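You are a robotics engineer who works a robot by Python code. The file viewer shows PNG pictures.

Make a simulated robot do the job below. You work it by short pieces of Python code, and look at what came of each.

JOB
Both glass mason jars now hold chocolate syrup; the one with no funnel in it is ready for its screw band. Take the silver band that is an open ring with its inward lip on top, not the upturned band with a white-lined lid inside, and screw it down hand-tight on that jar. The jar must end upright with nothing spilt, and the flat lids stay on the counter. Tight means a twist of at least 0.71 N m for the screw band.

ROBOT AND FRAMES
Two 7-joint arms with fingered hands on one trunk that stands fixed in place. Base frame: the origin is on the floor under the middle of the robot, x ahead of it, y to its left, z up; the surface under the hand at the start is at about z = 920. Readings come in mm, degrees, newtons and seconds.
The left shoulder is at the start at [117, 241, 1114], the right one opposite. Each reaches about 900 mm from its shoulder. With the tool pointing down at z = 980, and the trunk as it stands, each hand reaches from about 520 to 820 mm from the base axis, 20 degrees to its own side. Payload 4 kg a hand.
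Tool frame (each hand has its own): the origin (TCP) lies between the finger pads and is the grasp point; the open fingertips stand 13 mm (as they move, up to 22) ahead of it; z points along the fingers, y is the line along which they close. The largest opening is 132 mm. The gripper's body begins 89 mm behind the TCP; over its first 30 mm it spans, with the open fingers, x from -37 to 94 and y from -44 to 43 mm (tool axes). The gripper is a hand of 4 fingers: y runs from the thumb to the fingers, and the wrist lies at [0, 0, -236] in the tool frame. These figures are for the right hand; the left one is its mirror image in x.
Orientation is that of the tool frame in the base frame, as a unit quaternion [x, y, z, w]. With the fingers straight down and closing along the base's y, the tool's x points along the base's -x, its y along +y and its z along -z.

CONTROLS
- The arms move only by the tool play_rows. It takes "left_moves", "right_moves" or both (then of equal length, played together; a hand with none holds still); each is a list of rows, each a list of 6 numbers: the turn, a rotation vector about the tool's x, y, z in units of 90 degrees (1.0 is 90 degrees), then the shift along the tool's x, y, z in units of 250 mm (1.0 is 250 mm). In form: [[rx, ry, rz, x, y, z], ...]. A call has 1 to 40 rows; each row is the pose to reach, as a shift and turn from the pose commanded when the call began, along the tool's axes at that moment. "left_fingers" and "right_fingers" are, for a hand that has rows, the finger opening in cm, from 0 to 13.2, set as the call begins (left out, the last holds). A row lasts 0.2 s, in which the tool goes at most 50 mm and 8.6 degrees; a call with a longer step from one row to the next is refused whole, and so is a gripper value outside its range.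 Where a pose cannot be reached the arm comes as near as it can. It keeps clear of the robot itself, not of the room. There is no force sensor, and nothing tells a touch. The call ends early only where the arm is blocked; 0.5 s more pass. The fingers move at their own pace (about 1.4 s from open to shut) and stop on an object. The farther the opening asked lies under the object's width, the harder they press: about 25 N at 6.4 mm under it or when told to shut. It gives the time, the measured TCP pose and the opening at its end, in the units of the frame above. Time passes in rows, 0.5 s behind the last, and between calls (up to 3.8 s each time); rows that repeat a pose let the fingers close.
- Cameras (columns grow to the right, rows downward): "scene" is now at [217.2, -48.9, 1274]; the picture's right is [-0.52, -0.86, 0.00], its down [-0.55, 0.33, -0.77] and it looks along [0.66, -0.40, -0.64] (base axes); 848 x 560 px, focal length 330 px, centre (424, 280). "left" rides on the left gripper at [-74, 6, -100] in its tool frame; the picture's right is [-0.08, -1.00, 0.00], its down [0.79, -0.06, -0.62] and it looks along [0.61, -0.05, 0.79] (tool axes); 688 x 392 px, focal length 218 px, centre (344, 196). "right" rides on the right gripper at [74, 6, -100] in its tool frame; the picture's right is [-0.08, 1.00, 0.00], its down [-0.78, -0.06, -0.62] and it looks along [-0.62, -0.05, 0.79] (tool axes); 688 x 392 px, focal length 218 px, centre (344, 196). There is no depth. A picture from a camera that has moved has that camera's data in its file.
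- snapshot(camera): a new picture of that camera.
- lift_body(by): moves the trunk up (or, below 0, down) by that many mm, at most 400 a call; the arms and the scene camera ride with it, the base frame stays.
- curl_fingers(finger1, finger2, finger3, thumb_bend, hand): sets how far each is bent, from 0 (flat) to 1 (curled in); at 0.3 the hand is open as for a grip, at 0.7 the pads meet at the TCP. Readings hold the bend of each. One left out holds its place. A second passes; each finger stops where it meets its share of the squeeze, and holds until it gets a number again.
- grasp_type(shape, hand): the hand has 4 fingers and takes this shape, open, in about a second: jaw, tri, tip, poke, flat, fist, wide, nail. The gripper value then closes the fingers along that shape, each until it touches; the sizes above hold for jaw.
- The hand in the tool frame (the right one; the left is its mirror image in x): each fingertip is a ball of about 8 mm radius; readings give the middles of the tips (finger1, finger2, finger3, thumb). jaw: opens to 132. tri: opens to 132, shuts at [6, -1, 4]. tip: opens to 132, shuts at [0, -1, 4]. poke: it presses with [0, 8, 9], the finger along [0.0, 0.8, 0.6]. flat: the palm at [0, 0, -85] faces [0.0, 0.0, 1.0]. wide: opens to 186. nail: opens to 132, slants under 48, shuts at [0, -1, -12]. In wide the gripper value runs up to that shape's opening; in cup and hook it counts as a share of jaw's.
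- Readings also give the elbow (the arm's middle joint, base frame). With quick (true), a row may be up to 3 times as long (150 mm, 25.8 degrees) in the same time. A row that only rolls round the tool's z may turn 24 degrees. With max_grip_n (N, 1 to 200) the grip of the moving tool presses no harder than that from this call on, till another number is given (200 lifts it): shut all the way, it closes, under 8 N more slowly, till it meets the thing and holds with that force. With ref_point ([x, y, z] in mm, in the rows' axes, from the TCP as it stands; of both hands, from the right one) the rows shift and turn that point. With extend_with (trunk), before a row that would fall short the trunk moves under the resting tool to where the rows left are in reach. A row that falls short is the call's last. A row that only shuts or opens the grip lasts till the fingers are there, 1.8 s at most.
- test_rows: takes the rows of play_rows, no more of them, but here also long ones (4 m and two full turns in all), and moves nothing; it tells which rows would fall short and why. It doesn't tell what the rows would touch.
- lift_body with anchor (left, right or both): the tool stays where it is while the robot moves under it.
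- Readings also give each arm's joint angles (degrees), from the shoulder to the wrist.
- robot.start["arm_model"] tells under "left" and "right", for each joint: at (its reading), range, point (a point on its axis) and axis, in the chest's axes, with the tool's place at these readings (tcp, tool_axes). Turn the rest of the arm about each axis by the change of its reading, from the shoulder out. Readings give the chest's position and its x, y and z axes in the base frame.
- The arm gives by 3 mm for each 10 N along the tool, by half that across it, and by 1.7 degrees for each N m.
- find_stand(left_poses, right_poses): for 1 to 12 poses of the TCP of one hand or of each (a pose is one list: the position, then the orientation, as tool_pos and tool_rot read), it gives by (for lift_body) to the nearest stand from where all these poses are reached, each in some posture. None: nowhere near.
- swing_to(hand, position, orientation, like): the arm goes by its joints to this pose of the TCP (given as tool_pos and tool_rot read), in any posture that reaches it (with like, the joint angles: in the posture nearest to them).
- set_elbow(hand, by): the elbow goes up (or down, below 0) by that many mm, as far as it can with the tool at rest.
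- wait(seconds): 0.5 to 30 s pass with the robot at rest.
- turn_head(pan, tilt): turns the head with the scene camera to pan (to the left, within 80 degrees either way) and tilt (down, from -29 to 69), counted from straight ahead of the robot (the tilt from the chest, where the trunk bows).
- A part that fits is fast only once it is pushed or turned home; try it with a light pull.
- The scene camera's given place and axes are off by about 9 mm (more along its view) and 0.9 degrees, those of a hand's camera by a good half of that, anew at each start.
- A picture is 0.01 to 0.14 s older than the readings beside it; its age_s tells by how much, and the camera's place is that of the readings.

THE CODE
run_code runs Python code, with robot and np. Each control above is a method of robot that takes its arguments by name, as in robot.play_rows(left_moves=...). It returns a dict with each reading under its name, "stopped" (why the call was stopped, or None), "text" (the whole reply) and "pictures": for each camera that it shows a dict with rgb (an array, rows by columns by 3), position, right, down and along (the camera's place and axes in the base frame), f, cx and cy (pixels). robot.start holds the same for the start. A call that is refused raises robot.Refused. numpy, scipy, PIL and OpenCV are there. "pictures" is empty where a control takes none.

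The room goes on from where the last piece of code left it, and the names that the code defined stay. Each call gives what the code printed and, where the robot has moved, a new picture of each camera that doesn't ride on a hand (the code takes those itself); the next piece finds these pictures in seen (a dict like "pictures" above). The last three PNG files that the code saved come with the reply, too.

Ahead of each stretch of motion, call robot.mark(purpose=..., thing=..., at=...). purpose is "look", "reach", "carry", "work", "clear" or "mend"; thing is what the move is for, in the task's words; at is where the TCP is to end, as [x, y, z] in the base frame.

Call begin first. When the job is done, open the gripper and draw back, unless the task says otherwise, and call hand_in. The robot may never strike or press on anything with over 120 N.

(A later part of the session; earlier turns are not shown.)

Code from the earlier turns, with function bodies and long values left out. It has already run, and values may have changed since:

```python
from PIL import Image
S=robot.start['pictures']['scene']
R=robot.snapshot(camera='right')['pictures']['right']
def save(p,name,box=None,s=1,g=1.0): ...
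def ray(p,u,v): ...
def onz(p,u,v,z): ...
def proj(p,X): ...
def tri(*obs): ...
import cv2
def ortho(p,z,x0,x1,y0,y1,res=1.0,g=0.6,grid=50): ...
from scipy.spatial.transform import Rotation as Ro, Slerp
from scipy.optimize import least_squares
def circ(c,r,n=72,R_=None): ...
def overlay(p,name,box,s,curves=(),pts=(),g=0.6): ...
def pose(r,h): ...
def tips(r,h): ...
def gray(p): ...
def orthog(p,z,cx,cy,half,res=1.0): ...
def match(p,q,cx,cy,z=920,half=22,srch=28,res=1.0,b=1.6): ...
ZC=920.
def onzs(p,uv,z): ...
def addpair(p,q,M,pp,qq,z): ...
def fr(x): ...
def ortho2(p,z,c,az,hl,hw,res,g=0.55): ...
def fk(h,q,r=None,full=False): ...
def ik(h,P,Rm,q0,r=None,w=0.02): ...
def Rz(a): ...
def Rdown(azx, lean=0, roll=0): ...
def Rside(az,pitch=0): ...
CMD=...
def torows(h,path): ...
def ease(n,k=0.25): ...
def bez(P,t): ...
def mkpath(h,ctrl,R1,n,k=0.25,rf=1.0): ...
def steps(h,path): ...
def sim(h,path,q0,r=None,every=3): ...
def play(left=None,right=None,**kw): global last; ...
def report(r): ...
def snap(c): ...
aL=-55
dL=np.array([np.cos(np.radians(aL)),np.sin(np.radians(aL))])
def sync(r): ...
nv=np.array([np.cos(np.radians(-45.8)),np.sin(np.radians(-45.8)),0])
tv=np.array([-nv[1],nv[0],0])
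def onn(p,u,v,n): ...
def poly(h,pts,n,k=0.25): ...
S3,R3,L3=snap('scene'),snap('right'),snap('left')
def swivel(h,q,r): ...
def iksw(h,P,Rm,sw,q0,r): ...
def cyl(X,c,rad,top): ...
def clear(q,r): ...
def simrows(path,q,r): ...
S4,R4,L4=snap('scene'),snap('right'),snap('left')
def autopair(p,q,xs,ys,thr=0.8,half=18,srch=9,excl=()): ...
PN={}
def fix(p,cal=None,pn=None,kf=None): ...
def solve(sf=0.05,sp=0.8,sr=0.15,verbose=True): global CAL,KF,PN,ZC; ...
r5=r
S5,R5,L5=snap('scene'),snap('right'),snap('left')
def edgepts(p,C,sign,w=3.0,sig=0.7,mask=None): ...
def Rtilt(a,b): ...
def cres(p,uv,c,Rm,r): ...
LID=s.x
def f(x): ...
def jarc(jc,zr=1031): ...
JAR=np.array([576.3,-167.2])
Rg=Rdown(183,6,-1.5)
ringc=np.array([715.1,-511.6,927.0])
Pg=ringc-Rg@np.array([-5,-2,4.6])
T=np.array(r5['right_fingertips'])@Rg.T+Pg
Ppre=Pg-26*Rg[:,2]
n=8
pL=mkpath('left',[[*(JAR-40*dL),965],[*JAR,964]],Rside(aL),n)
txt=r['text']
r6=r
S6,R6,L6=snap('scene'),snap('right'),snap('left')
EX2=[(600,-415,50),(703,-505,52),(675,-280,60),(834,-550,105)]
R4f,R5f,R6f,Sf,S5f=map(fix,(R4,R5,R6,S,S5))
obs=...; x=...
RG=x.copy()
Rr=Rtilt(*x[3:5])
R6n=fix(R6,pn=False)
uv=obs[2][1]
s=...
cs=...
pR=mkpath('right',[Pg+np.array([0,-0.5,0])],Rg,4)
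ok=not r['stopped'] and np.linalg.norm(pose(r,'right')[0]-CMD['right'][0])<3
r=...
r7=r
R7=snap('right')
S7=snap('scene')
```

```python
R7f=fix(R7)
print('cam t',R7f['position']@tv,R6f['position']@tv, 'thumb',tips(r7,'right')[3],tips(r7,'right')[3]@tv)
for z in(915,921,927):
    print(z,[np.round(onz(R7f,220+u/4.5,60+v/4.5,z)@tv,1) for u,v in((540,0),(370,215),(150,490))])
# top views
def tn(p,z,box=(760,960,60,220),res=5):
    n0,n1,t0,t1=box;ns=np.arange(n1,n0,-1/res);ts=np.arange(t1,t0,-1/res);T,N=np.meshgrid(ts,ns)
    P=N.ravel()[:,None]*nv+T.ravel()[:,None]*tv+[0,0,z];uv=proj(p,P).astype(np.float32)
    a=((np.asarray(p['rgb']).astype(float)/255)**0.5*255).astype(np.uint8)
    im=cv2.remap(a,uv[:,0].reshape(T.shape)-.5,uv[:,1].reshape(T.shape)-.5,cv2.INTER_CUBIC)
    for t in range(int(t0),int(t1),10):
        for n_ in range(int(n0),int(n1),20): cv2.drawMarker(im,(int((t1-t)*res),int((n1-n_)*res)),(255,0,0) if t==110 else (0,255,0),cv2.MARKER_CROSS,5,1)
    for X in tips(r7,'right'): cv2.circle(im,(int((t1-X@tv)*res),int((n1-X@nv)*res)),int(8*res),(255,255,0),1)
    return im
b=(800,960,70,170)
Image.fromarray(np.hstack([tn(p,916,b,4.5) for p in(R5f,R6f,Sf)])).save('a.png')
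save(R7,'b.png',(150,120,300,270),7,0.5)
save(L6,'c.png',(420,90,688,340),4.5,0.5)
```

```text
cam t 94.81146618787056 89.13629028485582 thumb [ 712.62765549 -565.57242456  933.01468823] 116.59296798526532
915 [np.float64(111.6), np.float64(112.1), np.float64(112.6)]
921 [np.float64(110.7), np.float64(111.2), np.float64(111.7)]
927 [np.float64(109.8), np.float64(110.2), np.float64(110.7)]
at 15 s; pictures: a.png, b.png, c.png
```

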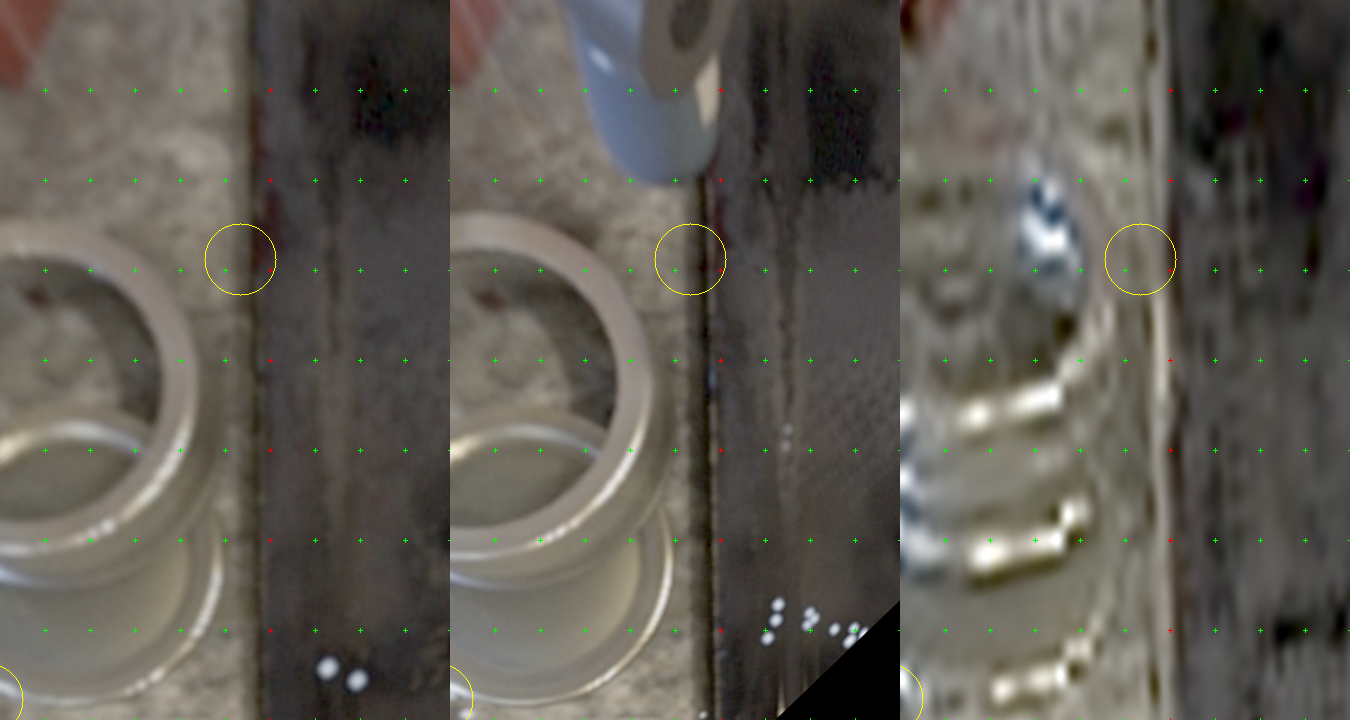

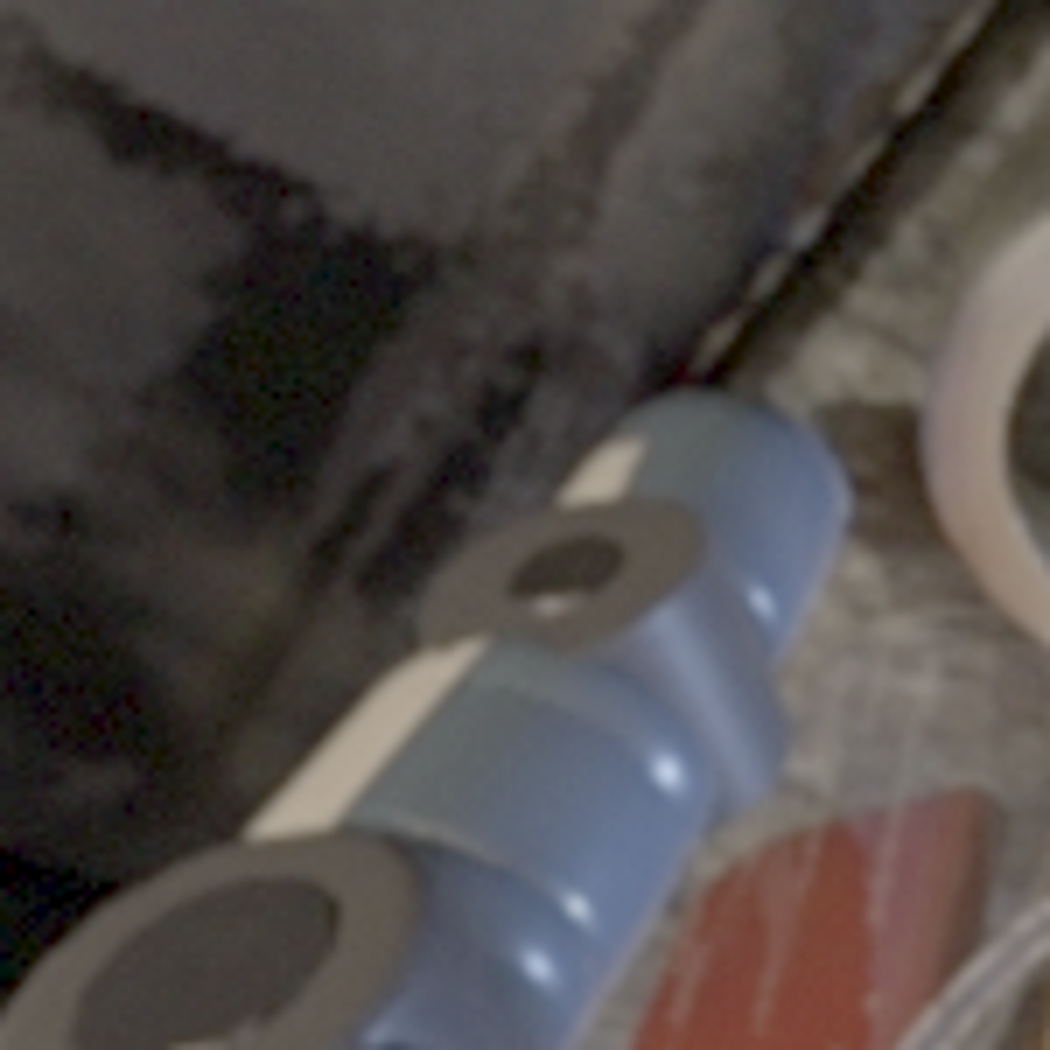

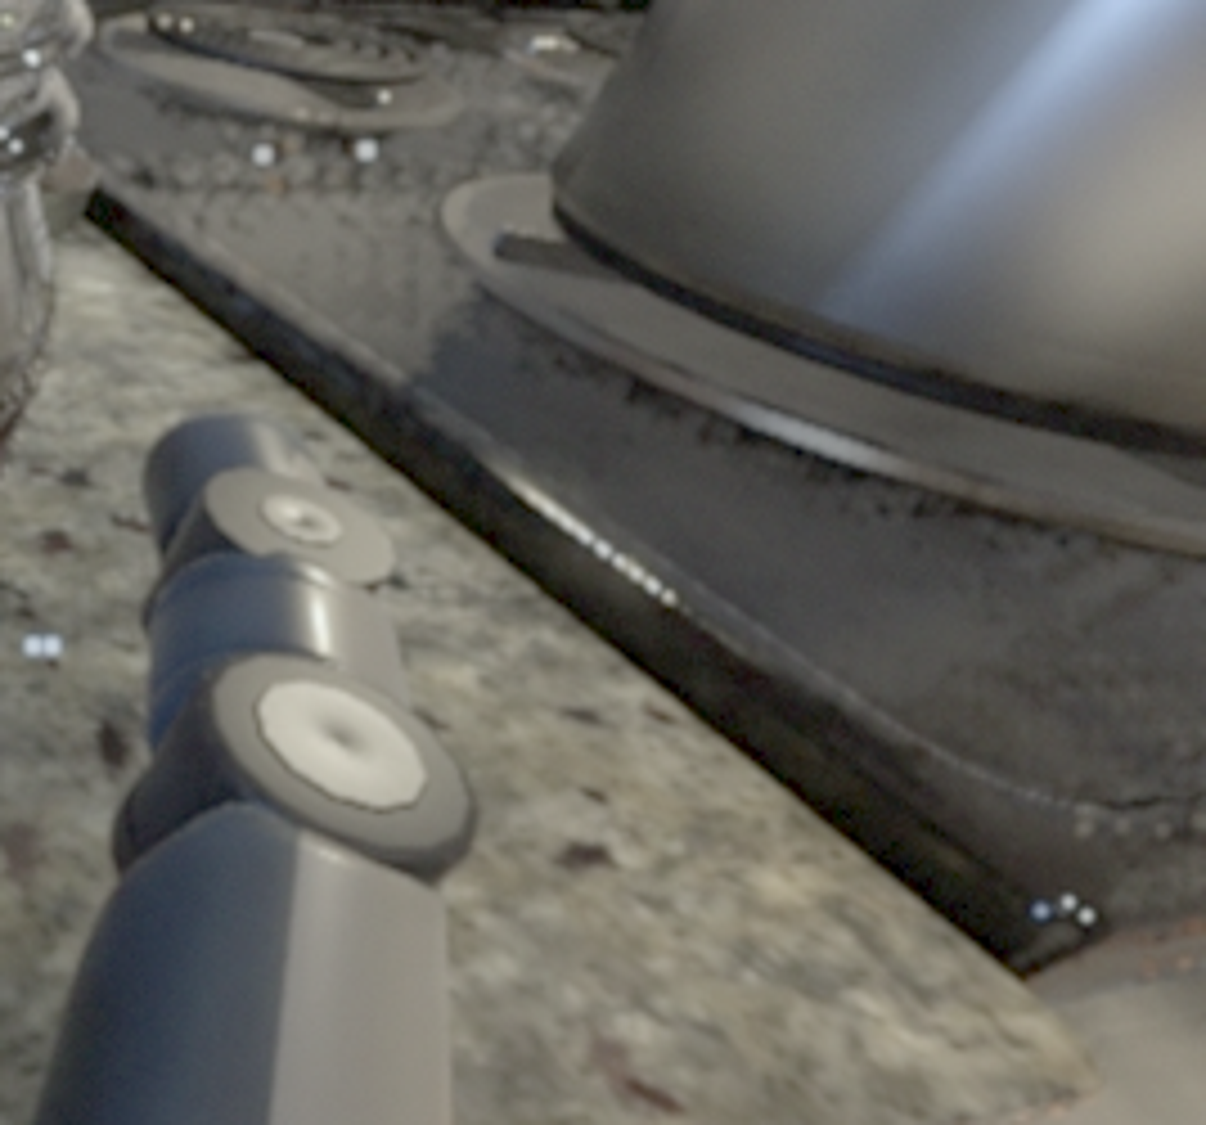

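```python
Rg=Rdown(188,6,-1.5);ringc=np.array([715.0,-512.5,927.0]);Pg=ringc-Rg@np.array([-5,-6.5,4.6]);Pg[2]=931.2;print(Pg)
T=np.array(r7['right_fingertips'])@Rg.T+Pg;print(T.round(1),'thumb t',T[3]@tv,'lid dist',np.hypot(*(T[:3,:2]-LID[:2]).T))
p0,R0=CMD['right'];sl=Slerp([0,1],Ro.from_matrix([R0,Rg]))
pR=[(p0+(Pg-p0)*a+[0,0,dz],sl(a).as_matrix()) for a,dz in((0.15,8),(0.7,9),(1,7),(1,3),(1,0))]
robot.mark(purpose='mend',thing='silver screw band',at=Pg.round(1).tolist())
r=play(right=pR,max_grip_n=10);r8a=r
ok=not r['stopped'] and np.linalg.norm(pose(r,'right')[0]-CMD['right'][0])<2.6
if ok:
    robot.mark(purpose='reach',thing='silver screw band',at=Pg.round(1).tolist())
    r=robot.curl_fingers(finger2=0.7,finger3=0.7,thumb_bend=0.7,hand='right');report(r)
r8=r;print(r['text'][r['text'].find('right_elbow'):])
R8=snap('right');S8=snap('scene')
overlay(fix(R8),'a.png',(200,60,480,280),4.5,cs,pts=[(t,8) for t in tips(r8,'right')])
save(S8,'b.png',(400,370,500,470),9,0.7)
```

```text
[ 708.71007946 -506.92947632  931.2       ]
[[ 679.1 -456.2  925.1]
 [ 701.8 -453.3  927.3]
 [ 724.8 -450.3  930.3]
 [ 717.2 -562.5  925.9]] thumb t 122.05773649146794 lid dist [37.46938633 39.40070681 52.71408902]
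t 15.8 stopped None
left [ 576.7 -167.   965.3] dpos [0.4 0.2 1.3] drot [ 0.18 -0.18 -0.34] open 131.9 q [99.8, 18.7, 68.2, 112.1, -34.4, 45.0, 28.1] elbow [447.2, 327.8, 1080.5]
   tips [[-23.1, 74.4, 4.6], [0.0, 73.6, 5.4], [22.9, 74.2, 5.6], [-0.7, -76.5, 4.6]] [0.3, 0.3, 0.3, 0.3]
right [ 709.  -507.1  930.9] dpos [ 0.3 -0.2 -0.3] drot [ 0.16 -0.19  0.01] open 91.9 q [131.9, 34.0, 16.9, 44.1, -27.5, -69.5, -113.0] elbow [384.0, -426.1, 1224.8]
   tips [[22.9, 54.2, 5.2], [-0.1, 53.9, 5.4], [-23.4, 53.8, 4.8], [-0.5, -56.0, 4.5]] [0.42, 0.42, 0.42, 0.42]
t 17.1 stopped None
left [ 576.6 -167.   965.1] dpos [0.3 0.2 1.1] drot [ 0.11 -0.15 -0.27] open 131.9 q [99.7, 18.7, 68.2, 112.1, -34.4, 45.0, 28.1] elbow [447.2, 327.8, 1080.5]
   tips [[-23.1, 74.4, 4.6], [0.0, 73.6, 5.4], [22.9, 74.2, 5.6], [-0.7, -76.5, 4.6]] [0.3, 0.3, 0.3, 0.3]
right [ 709.  -507.2  931.2] dpos [ 0.3 -0.3  0. ] drot [ 0.17 -0.18 -0.22] open 79.8 q [131.9, 34.0, 16.9, 44.1, -27.5, -69.5, -113.0] elbow [384.0, -426.1, 1224.8]
   tips [[22.9, 54.2, 5.2], [-0.6, 45.1, 7.4], [-22.6, 42.9, 6.9], [-0.2, -39.9, 5.5]] [0.42, 0.47, 0.49, 0.56]
right_elbow: [384.0, -426.1, 1224.8]
trunk travel left (down, up): [-134.0, 218.0]
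chest position: [96.0, -0.6, 1122.9]
chest axes: [[0.9682, 0.0, -0.2503], [0.0, 1.0, 0.0], [0.2503, 0.0, 0.9682]]
head pan, tilt: [-38.1, 8.1]
at 17 s; pictures: scene, a.png, b.png
```

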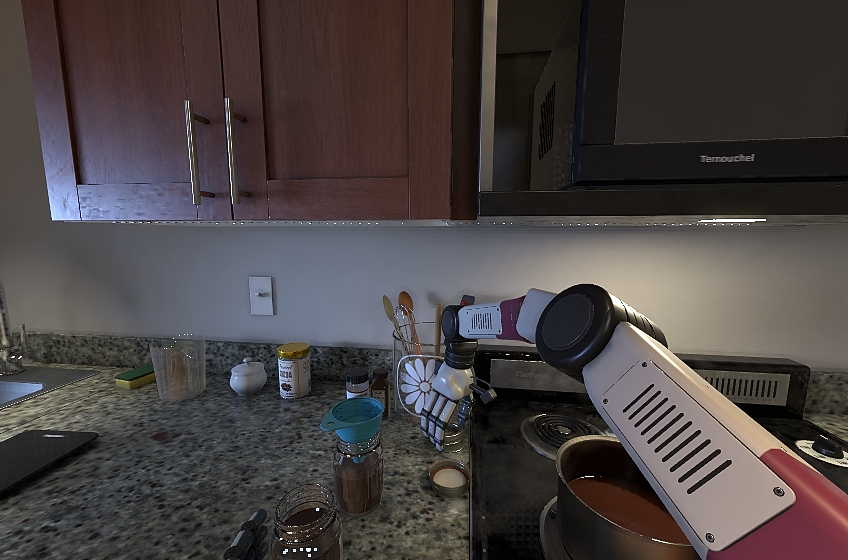

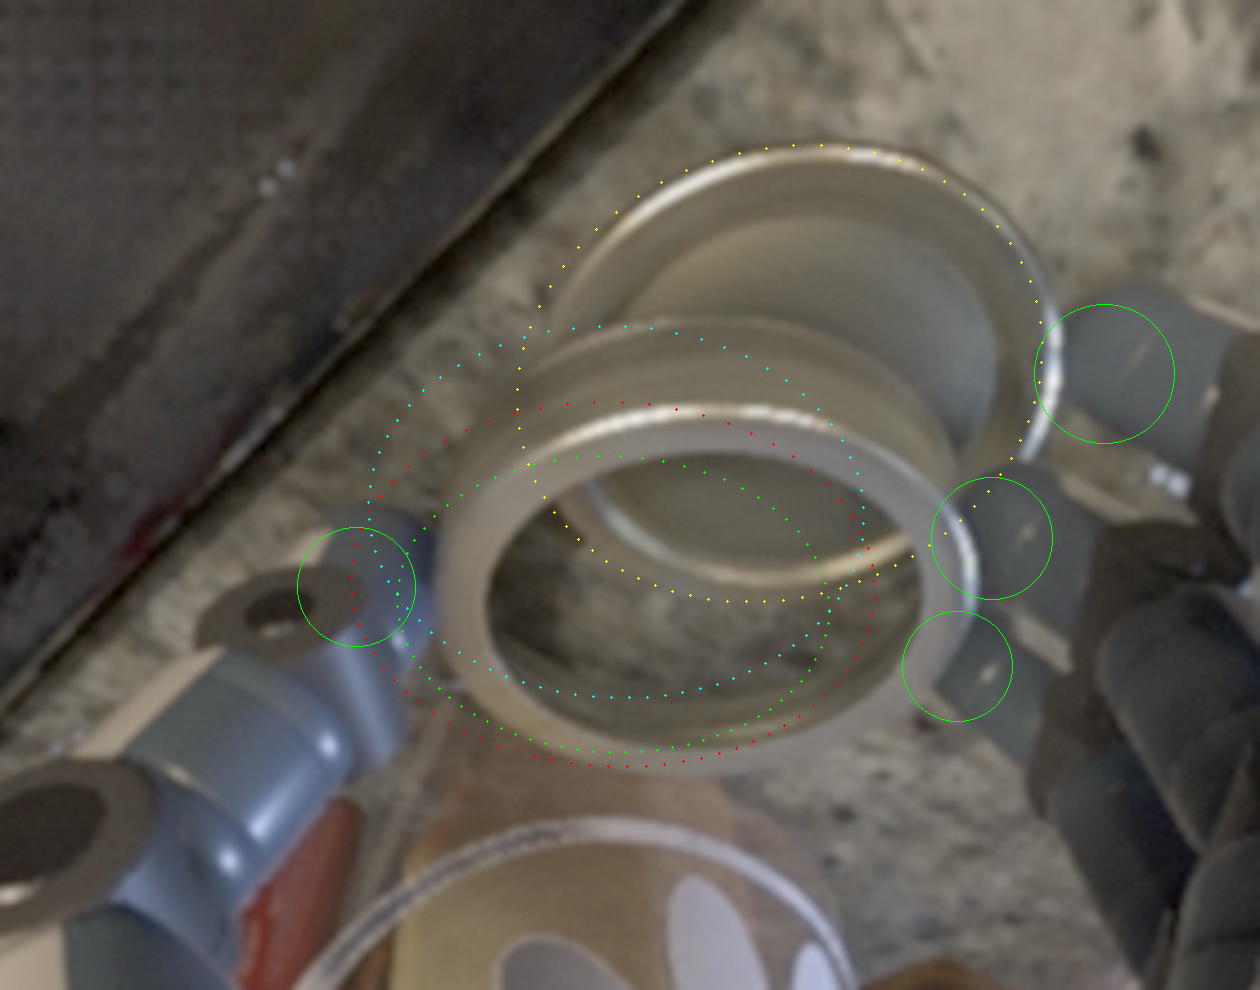

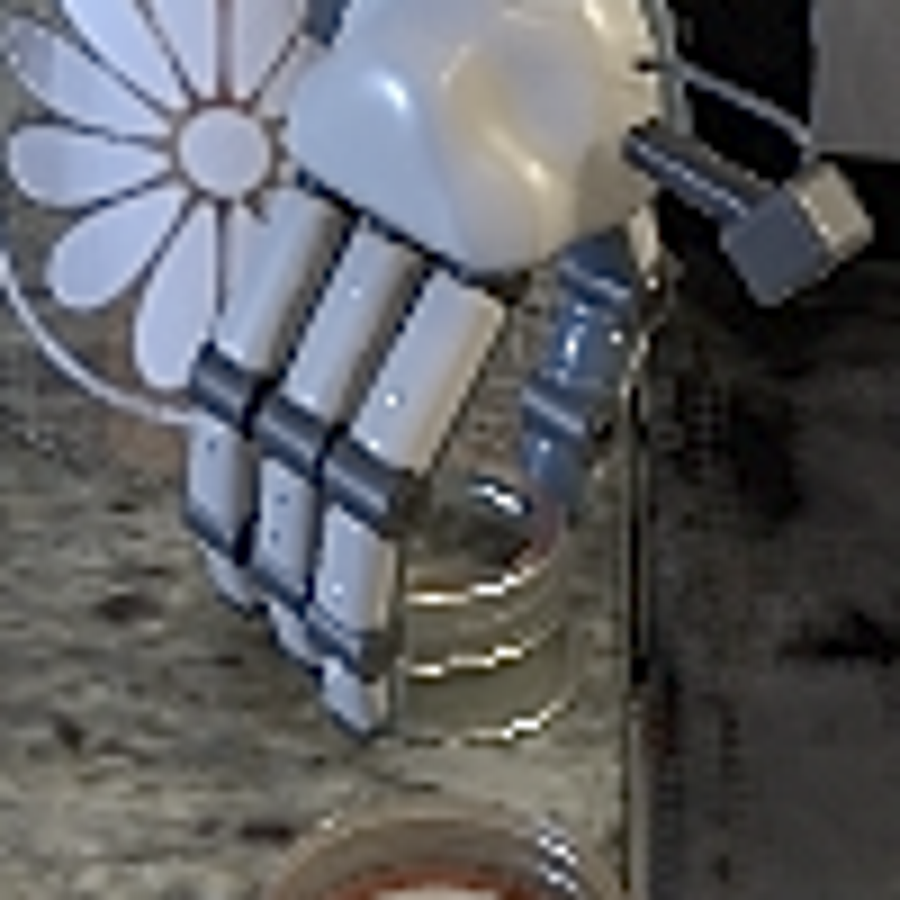

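```python
Sf=fix(S);S5f=fix(S5);Rf=fix(R);R3f=fix(R3)
fs=np.array([[330,105],[380,88],[450,80],[520,93],[565,130],[555,152],[500,177],[430,192]])/5+[320,150]
for z in(1058,1063,1068):
    P=onzs(Sf,fs,z);s=least_squares(lambda x:np.hypot(P[:,0]-x[0],P[:,1]-x[1])-x[2],[677,-283,50]);tab=onz(Sf,320+275/5,150+195/5,z)
    print(z,s.x.round(1),'tab',tab.round(),'edge from jar',round(np.hypot(*(s.x[:2]-JAR))-s.x[2]),'tab from jar',round(np.hypot(*(tab[:2]-JAR))))
save(S5,'a.png',(300,385,400,470),9,0.7)
overlay(fix(R3),'b.png',(400,200,500,300),8,[circ([677,-283,1063],48)])
```

```text
1058 [ 693.9 -287.8   44.2] tab [ 675. -224. 1058.] edge from jar 124 tab from jar 114
1063 [ 682.9 -282.2   43.2] tab [ 665. -220. 1063.] edge from jar 114 tab from jar 103
1068 [ 671.8 -276.6   42.1] tab [ 654. -216. 1068.] edge from jar 103 tab from jar 92
at 17 s; pictures: a.png, b.png
```

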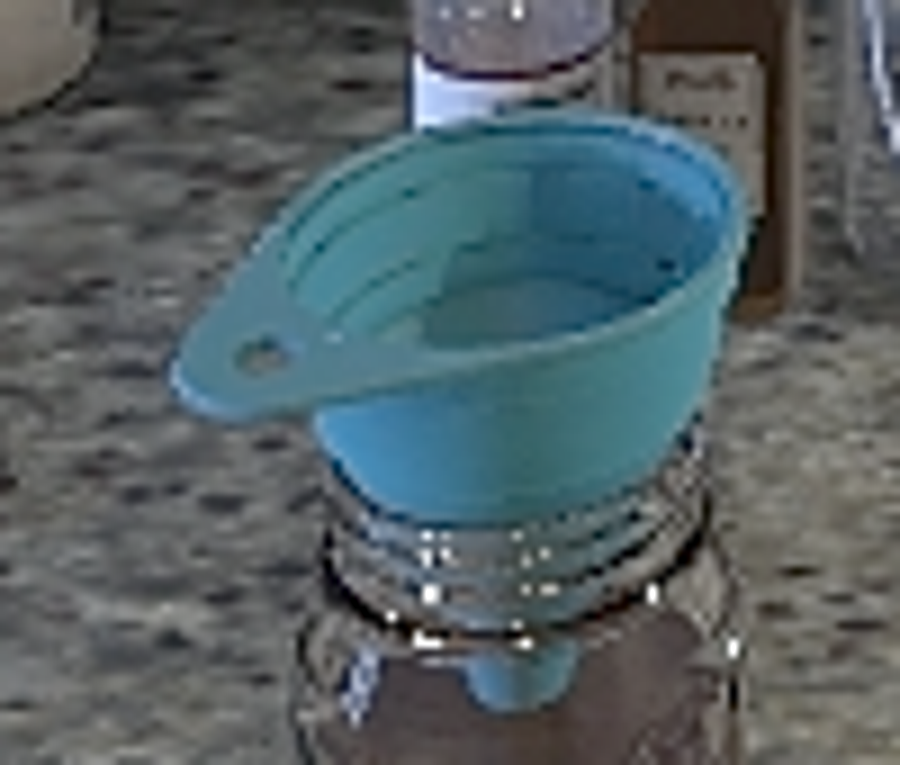

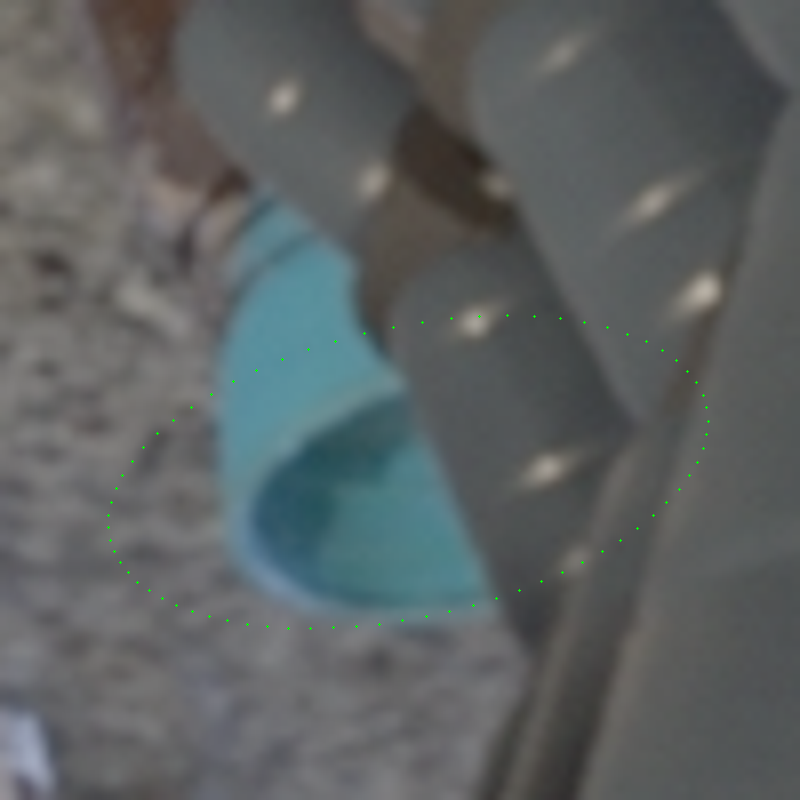

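```python
def totool(p,r,h='right'):
    P,Rm=pose(r,h);q=dict(p);q.update(position=Rm.T@(p['position']-P),right=Rm.T@p['right'],down=Rm.T@p['down'],along=Rm.T@p['along']);return q
RT=totool(fix(R5,pn=False),r5);print(RT['position'])
def onx(p,u,v,x):
    o,d=ray(p,u,v);return o+d*(x-o[0])/d[0]
for xx in(31,34):
    print(xx,'PIP',onx(RT,1108/2,375/2,xx).round(1),'outer',onx(RT,1189/2,402/2,xx).round(1),'DIP',onx(RT,988/2,283/2,xx).round(1))
for xx in(10,13): print(xx,'thumb',onx(RT,362/2,515/2,xx).round(1),'outer',onx(RT,300/2,548/2,xx).round(1))
save(R8,'a.png',None,2,0.7)
Sx=fix(S8);P8,R8m=pose(r8,'right')
overlay(Sx,'b.png',(400,370,500,470),9,[circ(P8+R8m@np.array([33,63,-42]),11,R_=R8m[:,[1,2,0]])],pts=[(t,8) for t in tips(r8,'right')])
```

```text
[ 73.47628662   6.08741466 -99.50359527]
31 PIP [ 31.   63.7 -48. ] outer [ 31.   69.1 -54.7] DIP [ 31.   63.4 -16.1]
34 PIP [ 34.   59.6 -51.6] outer [ 34.   64.6 -57.9] DIP [ 34.   59.3 -22. ]
10 thumb [ 10.  -61.3 -49.2] outer [ 10.  -68.8 -55.8]
13 thumb [ 13.  -58.1 -51.6] outer [ 13.  -65.2 -57.8]
at 17 s; pictures: a.png, b.png
```

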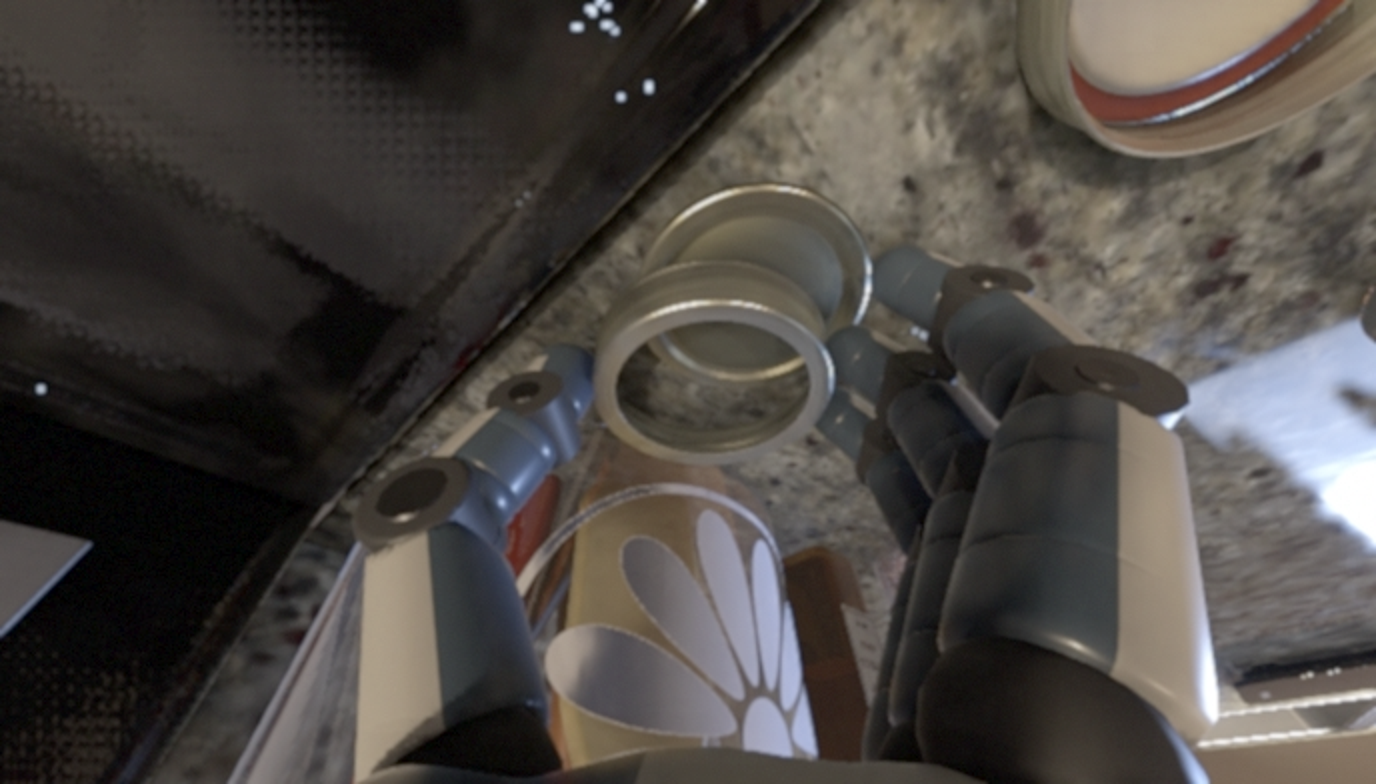

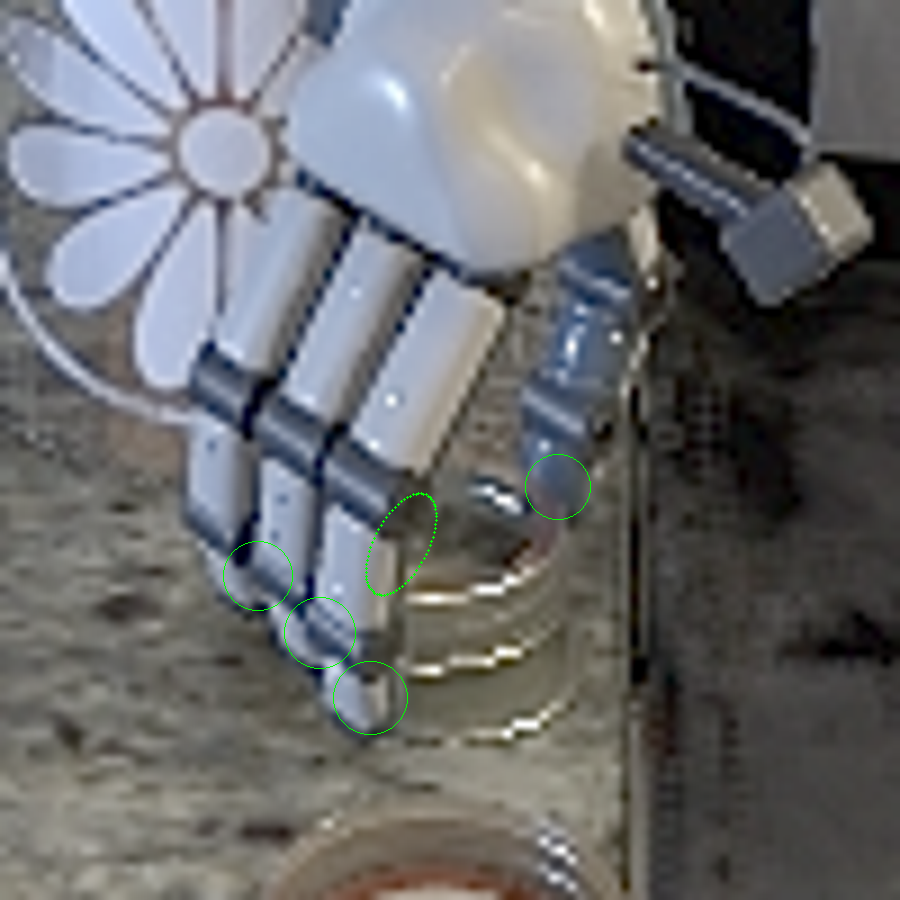

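```python
p0,R0=CMD['right'];P1=np.array([622,-462,1015.]);R1=Rdown(205,8,-1.5);sl=Slerp([0,0.4,1],Ro.from_matrix([R0,R0,R1]))
E=np.r_[0.01,0.04,0.1,0.19,0.3,0.43,0.57,0.71,0.84,0.94,1]
pR=[(bez([p0,p0+[-6,1,55],[670,-490,1000],P1],t),sl(t).as_matrix()) for t in E]
print(steps('right',pR));simrows(pR,np.array(r8['right_joint angles']),r8)
robot.mark(purpose='carry',thing='silver screw band',at=P1.tolist())
r=play(right=pR);r9=r;txt=r['text'];print(txt[txt.find('right_elbow'):])
if r['stopped'] or 'out of reach' in txt: sync(r)
R9=snap('right');S9=snap('scene')
save(R9,'a.png',None,2,0.7);save(S9,'b.png',(370,280,530,510),4.5,0.7)
```

```text
(np.float64(19.19615219123843), np.float64(3.9816718127556827))
   [ 709. -507.  933.] w [ 685. -516. 1168.] el [ 385. -426. 1227.] {'cab': 100, 'pot': 147, 'fun': 90, 'hold': 0} [ 132.   34.   17.   44.  -28.  -70. -113.] 30
   [ 708. -507.  938.] w [ 684. -516. 1173.] el [ 384. -426. 1229.] {'cab': 97, 'pot': 147, 'fun': 90, 'hold': 0} [ 133.   34.   17.   45.  -28.  -70. -113.] 31
   [ 706. -506.  947.] w [ 683. -516. 1181.] el [ 382. -426. 1235.] {'cab': 91, 'pot': 146, 'fun': 89, 'hold': 0} [ 134.   34.   16.   45.  -28.  -71. -113.] 31
   [ 702. -505.  958.] w [ 679. -514. 1193.] el [ 377. -427. 1244.] {'cab': 82, 'pot': 144, 'fun': 86, 'hold': 0} [ 136.   34.   16.   47.  -28.  -71. -112.] 31
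   [ 696. -502.  971.] w [ 673. -512. 1206.] el [ 370. -429. 1256.] {'cab': 72, 'pot': 138, 'fun': 82, 'hold': 4} [ 139.   34.   15.   49.  -29.  -71. -111.] 32
   [ 687. -498.  983.] w [ 663. -508. 1218.] el [ 358. -433. 1270.] {'cab': 60, 'pot': 131, 'fun': 75, 'hold': 13} [ 142.   35.   14.   53.  -30.  -71. -111.] 33
   [ 675. -491.  993.] w [ 650. -503. 1228.] el [ 343. -439. 1285.] {'cab': 50, 'pot': 123, 'fun': 65, 'hold': 25} [ 147.   36.   14.   59.  -31.  -70. -113.] 35
   [ 660. -483. 1001.] w [ 634. -498. 1236.] el [ 326. -447. 1298.] {'cab': 42, 'pot': 113, 'fun': 57, 'hold': 39} [ 151.   38.   13.   65.  -33.  -69. -114.] 37
   [ 644. -475. 1008.] w [ 617. -491. 1242.] el [ 308. -454. 1309.] {'cab': 37, 'pot': 103, 'fun': 52, 'hold': 56} [ 156.   39.   12.   71.  -35.  -67. -115.] 39
   [ 630. -467. 1012.] w [ 603. -485. 1246.] el [ 294. -459. 1317.] {'cab': 35, 'pot': 95, 'fun': 51, 'hold': 70} [ 159.   40.   11.   75.  -36.  -67. -116.] 40
   [ 622. -462. 1015.] w [ 595. -481. 1249.] el [ 285. -462. 1321.] {'cab': 34, 'pot': 91, 'fun': 51, 'hold': 80} [ 161.   41.   11.   78.  -37.  -66. -117.] 41
t 19.7 stopped None
left [ 576.8 -166.8  964.8] dpos [0.5 0.4 0.8] drot [ 0.11 -0.15 -0.27] open 131.9 q [99.7, 18.7, 68.2, 112.1, -34.5, 45.0, 28.1] elbow [447.2, 324.9, 1078.5]
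   tips [[-23.1, 74.4, 4.6], [0.0, 73.6, 5.4], [22.9, 74.2, 5.6], [-0.7, -76.5, 4.6]] [0.3, 0.3, 0.3, 0.3]
right [ 621.4 -461.  1014.9] dpos [-0.6  1.  -0.1] drot [ 0.02  0.04 -0.11] open 79.4 q [161.0, 40.6, 10.5, 77.8, -36.5, -66.1, -116.7] elbow [286.8, -459.5, 1322.2]
   tips [[22.9, 54.2, 5.2], [-0.6, 45.1, 7.4], [-22.6, 42.9, 6.9], [-0.7, -37.7, 5.5]] [0.42, 0.47, 0.49, 0.56]
right_elbow: [286.8, -459.5, 1322.2]
right joints allow a turn about the tool's z of: [350.0, -60.0]
trunk travel left (down, up): [-134.0, 218.0]
chest position: [96.2, -0.5, 1122.9]
chest axes: [[0.9681, 0.0, -0.2506], [0.0, 1.0, -0.0001], [0.2506, 0.0001, 0.9681]]
head pan, tilt: [-38.1, 8.1]
at 20 s; pictures: scene, a.png, b.png
```

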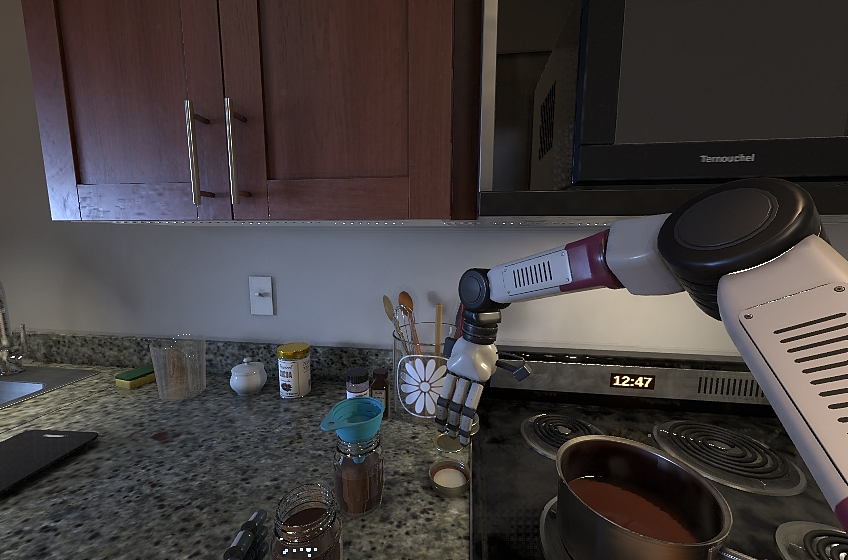

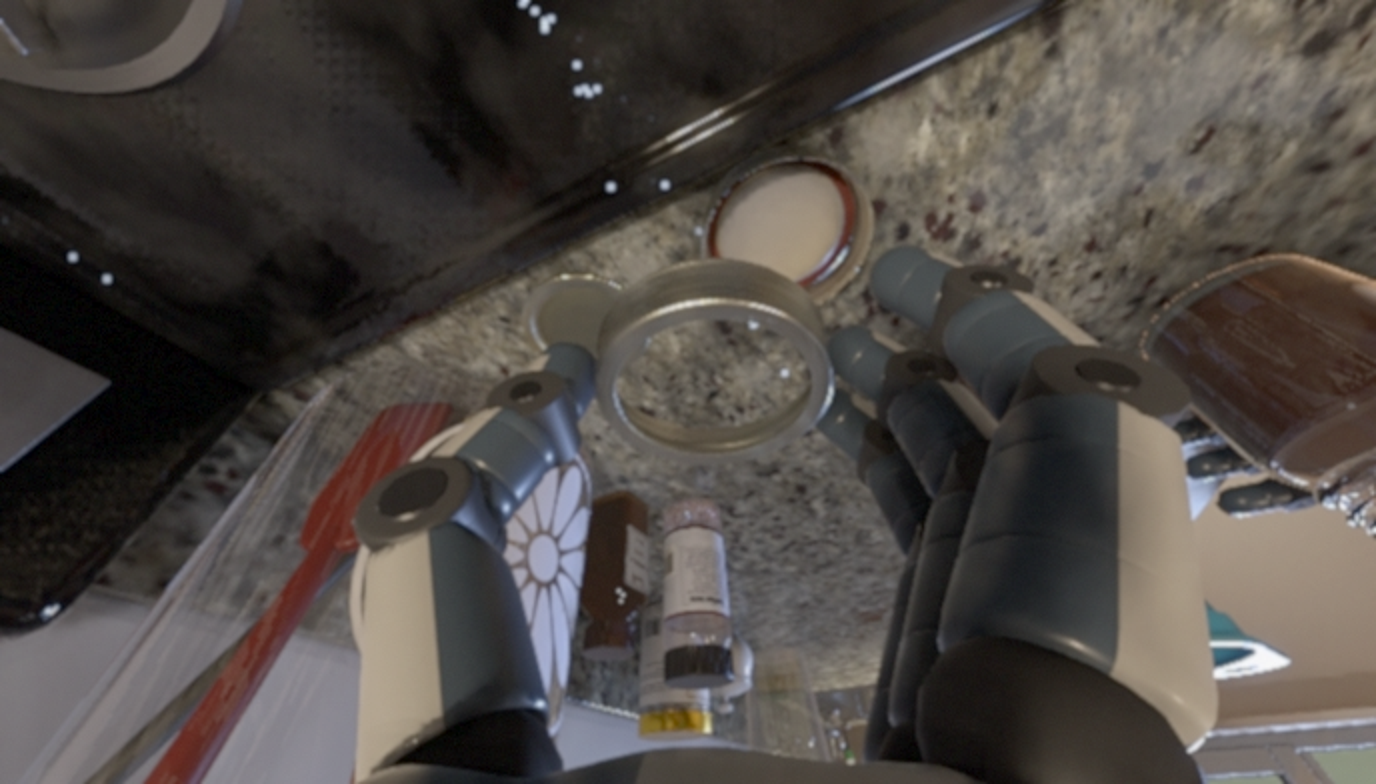

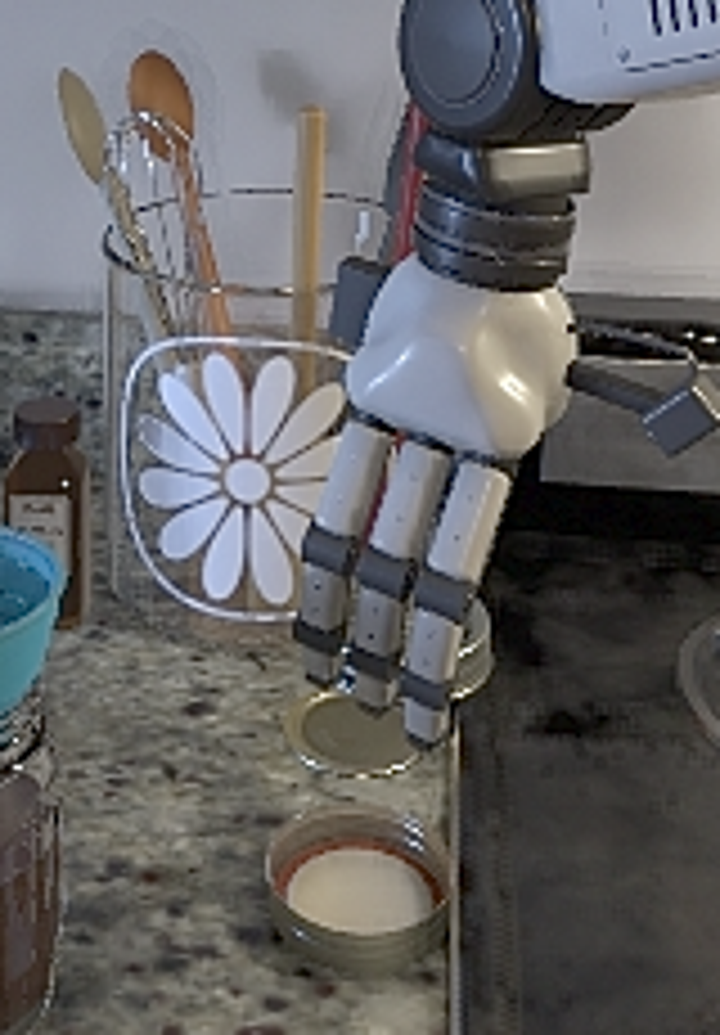

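```python
def inhand(p,r,x0,rad=28.2,w=3,name=None,mask=None):
    q=totool(fix(p,pn=False),r);x=np.array(x0,float)
    for it in range(3):
        C=circ(x[:3],rad,R_=Rtilt(*x[3:5]));uv=np.r_[edgepts(q,C,1,w=w,mask=mask).reshape(-1,2)]
        s=least_squares(lambda y:cres(q,uv,y[:3],Rtilt(*y[3:5]),rad),x,loss='cauchy',f_scale=0.15);x=s.x
    print('in hand',x.round(2),len(uv),np.median(abs(s.fun)).round(3))
    if name:
        Rm=Rtilt(*x[3:5]);overlay(q,name,(280,115,440,250),7,[circ(x[:3],rad,R_=Rm),circ(x[:3]+1.5*Rm[:,2],34.6,R_=Rm),circ(x[:3]+15.5*Rm[:,2],35,R_=Rm)])
    return x
x8=inhand(R8,r8,[-3,3,0,0,8],name='a.png')
x9=inhand(R9,r9,x8,w=1.5,name='b.png')
P8,R8m=pose(r8,'right');print('ring axis in world at grasp',(R8m@Rtilt(*x8[3:5])[:,2]).round(3),'centre',(P8+R8m@x8[:3]).round(1))
```

```text
in hand [-3.46  4.56 -0.01 -3.19  3.43] 50 0.232
in hand [-3.31  5.59 -1.94 -3.78  5.11] 47 0.12
ring axis in world at grasp [ 0.036  0.09  -0.995] centre [ 711.8 -502.2  931.7]
at 20 s; pictures: a.png, b.png
```

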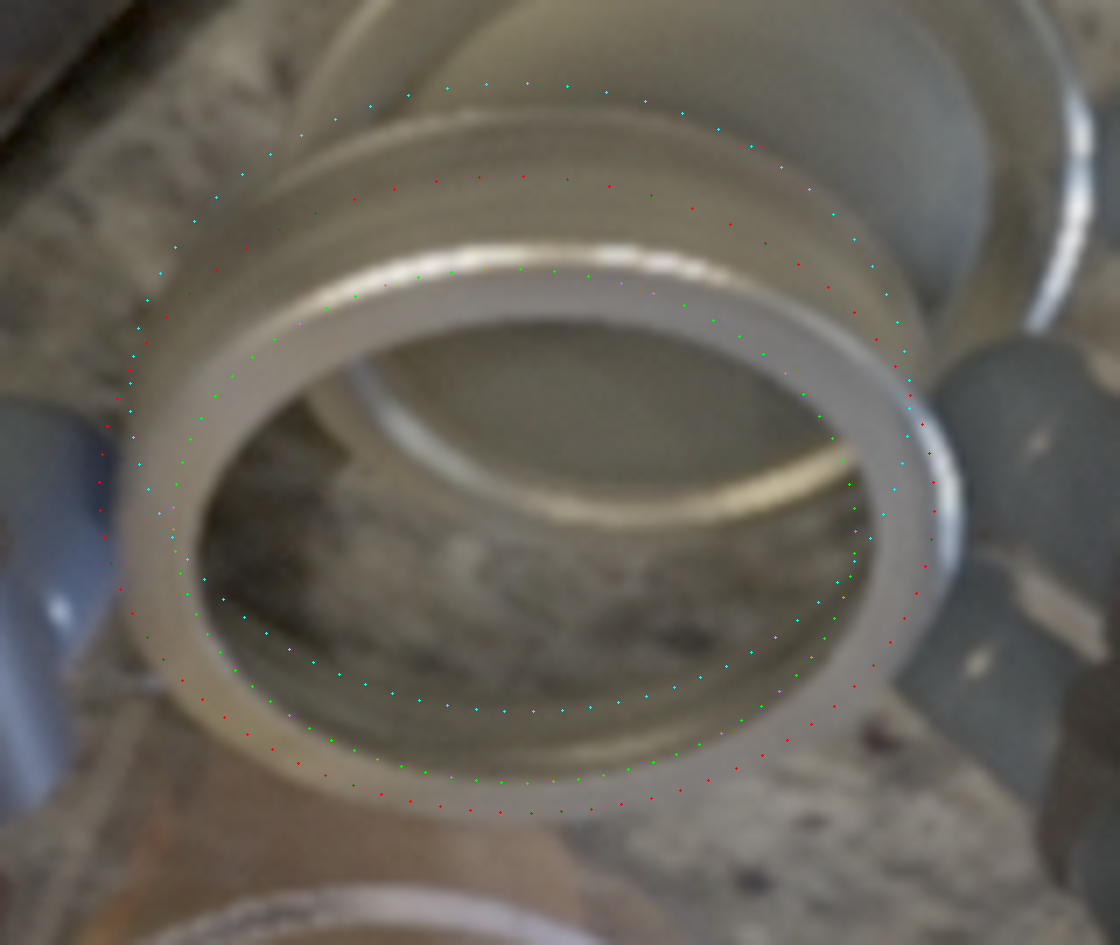

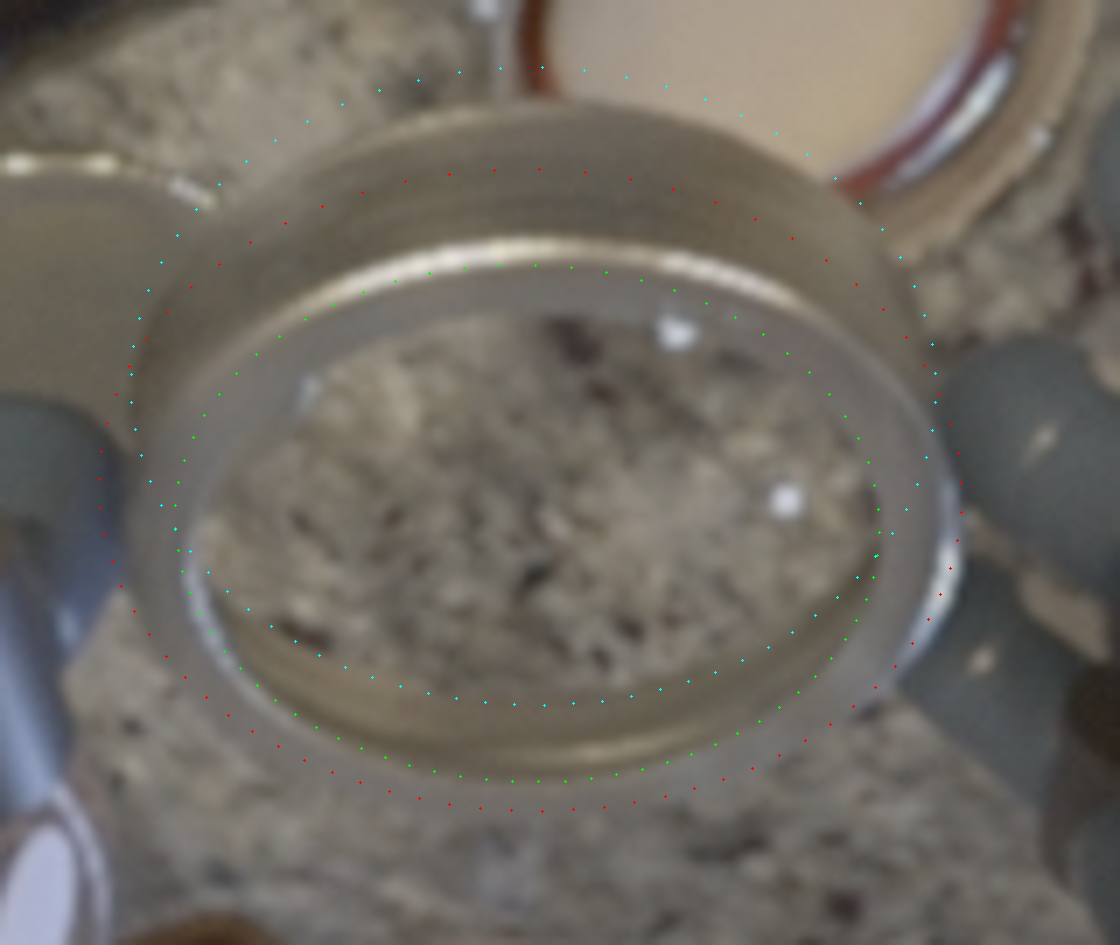

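```python
q=totool(fix(R8,pn=False),r8)
mp=np.array([[545,317],[420,335],[300,395],[225,470],[197,560],[235,665],[340,742],[520,783],[700,745],[820,665],[873,545],[835,440],[760,372],[650,328]])/7+[280,115]
s=least_squares(lambda y:cres(q,mp,y[:3],Rtilt(*y[3:5]),28.2),[-5,5,0,0,8]);print(s.x.round(2),s.fun.round(2))
x8=inhand(R8,r8,s.x,w=1.2,name='a.png')
print('ring axis in world at grasp',(R8m@Rtilt(*x8[3:5])[:,2]).round(3),'centre',(P8+R8m@x8[:3]).round(1))
Rm=Rtilt(*x8[3:5]);q9=totool(fix(R9,pn=False),r9)
overlay(q9,'b.png',(280,115,440,250),7,[circ(x8[:3],28.2,R_=Rm),circ(x8[:3]+1.5*Rm[:,2],34.6,R_=Rm),circ(x8[:3]+15.5*Rm[:,2],35,R_=Rm)])
```

```text
[-6.4   6.37  0.44 -0.25  8.11] [ 0.11  0.07 -0.25 -0.02  0.14  0.11 -0.28  0.26 -0.21  0.06  0.14 -0.18
 -0.07  0.08]
in hand [-5.74  6.46 -0.52 -0.32  8.56] 71 0.062
ring axis in world at grasp [-0.045  0.028 -0.999] centre [ 713.7 -500.1  932.5]
at 20 s; pictures: a.png, b.png
```

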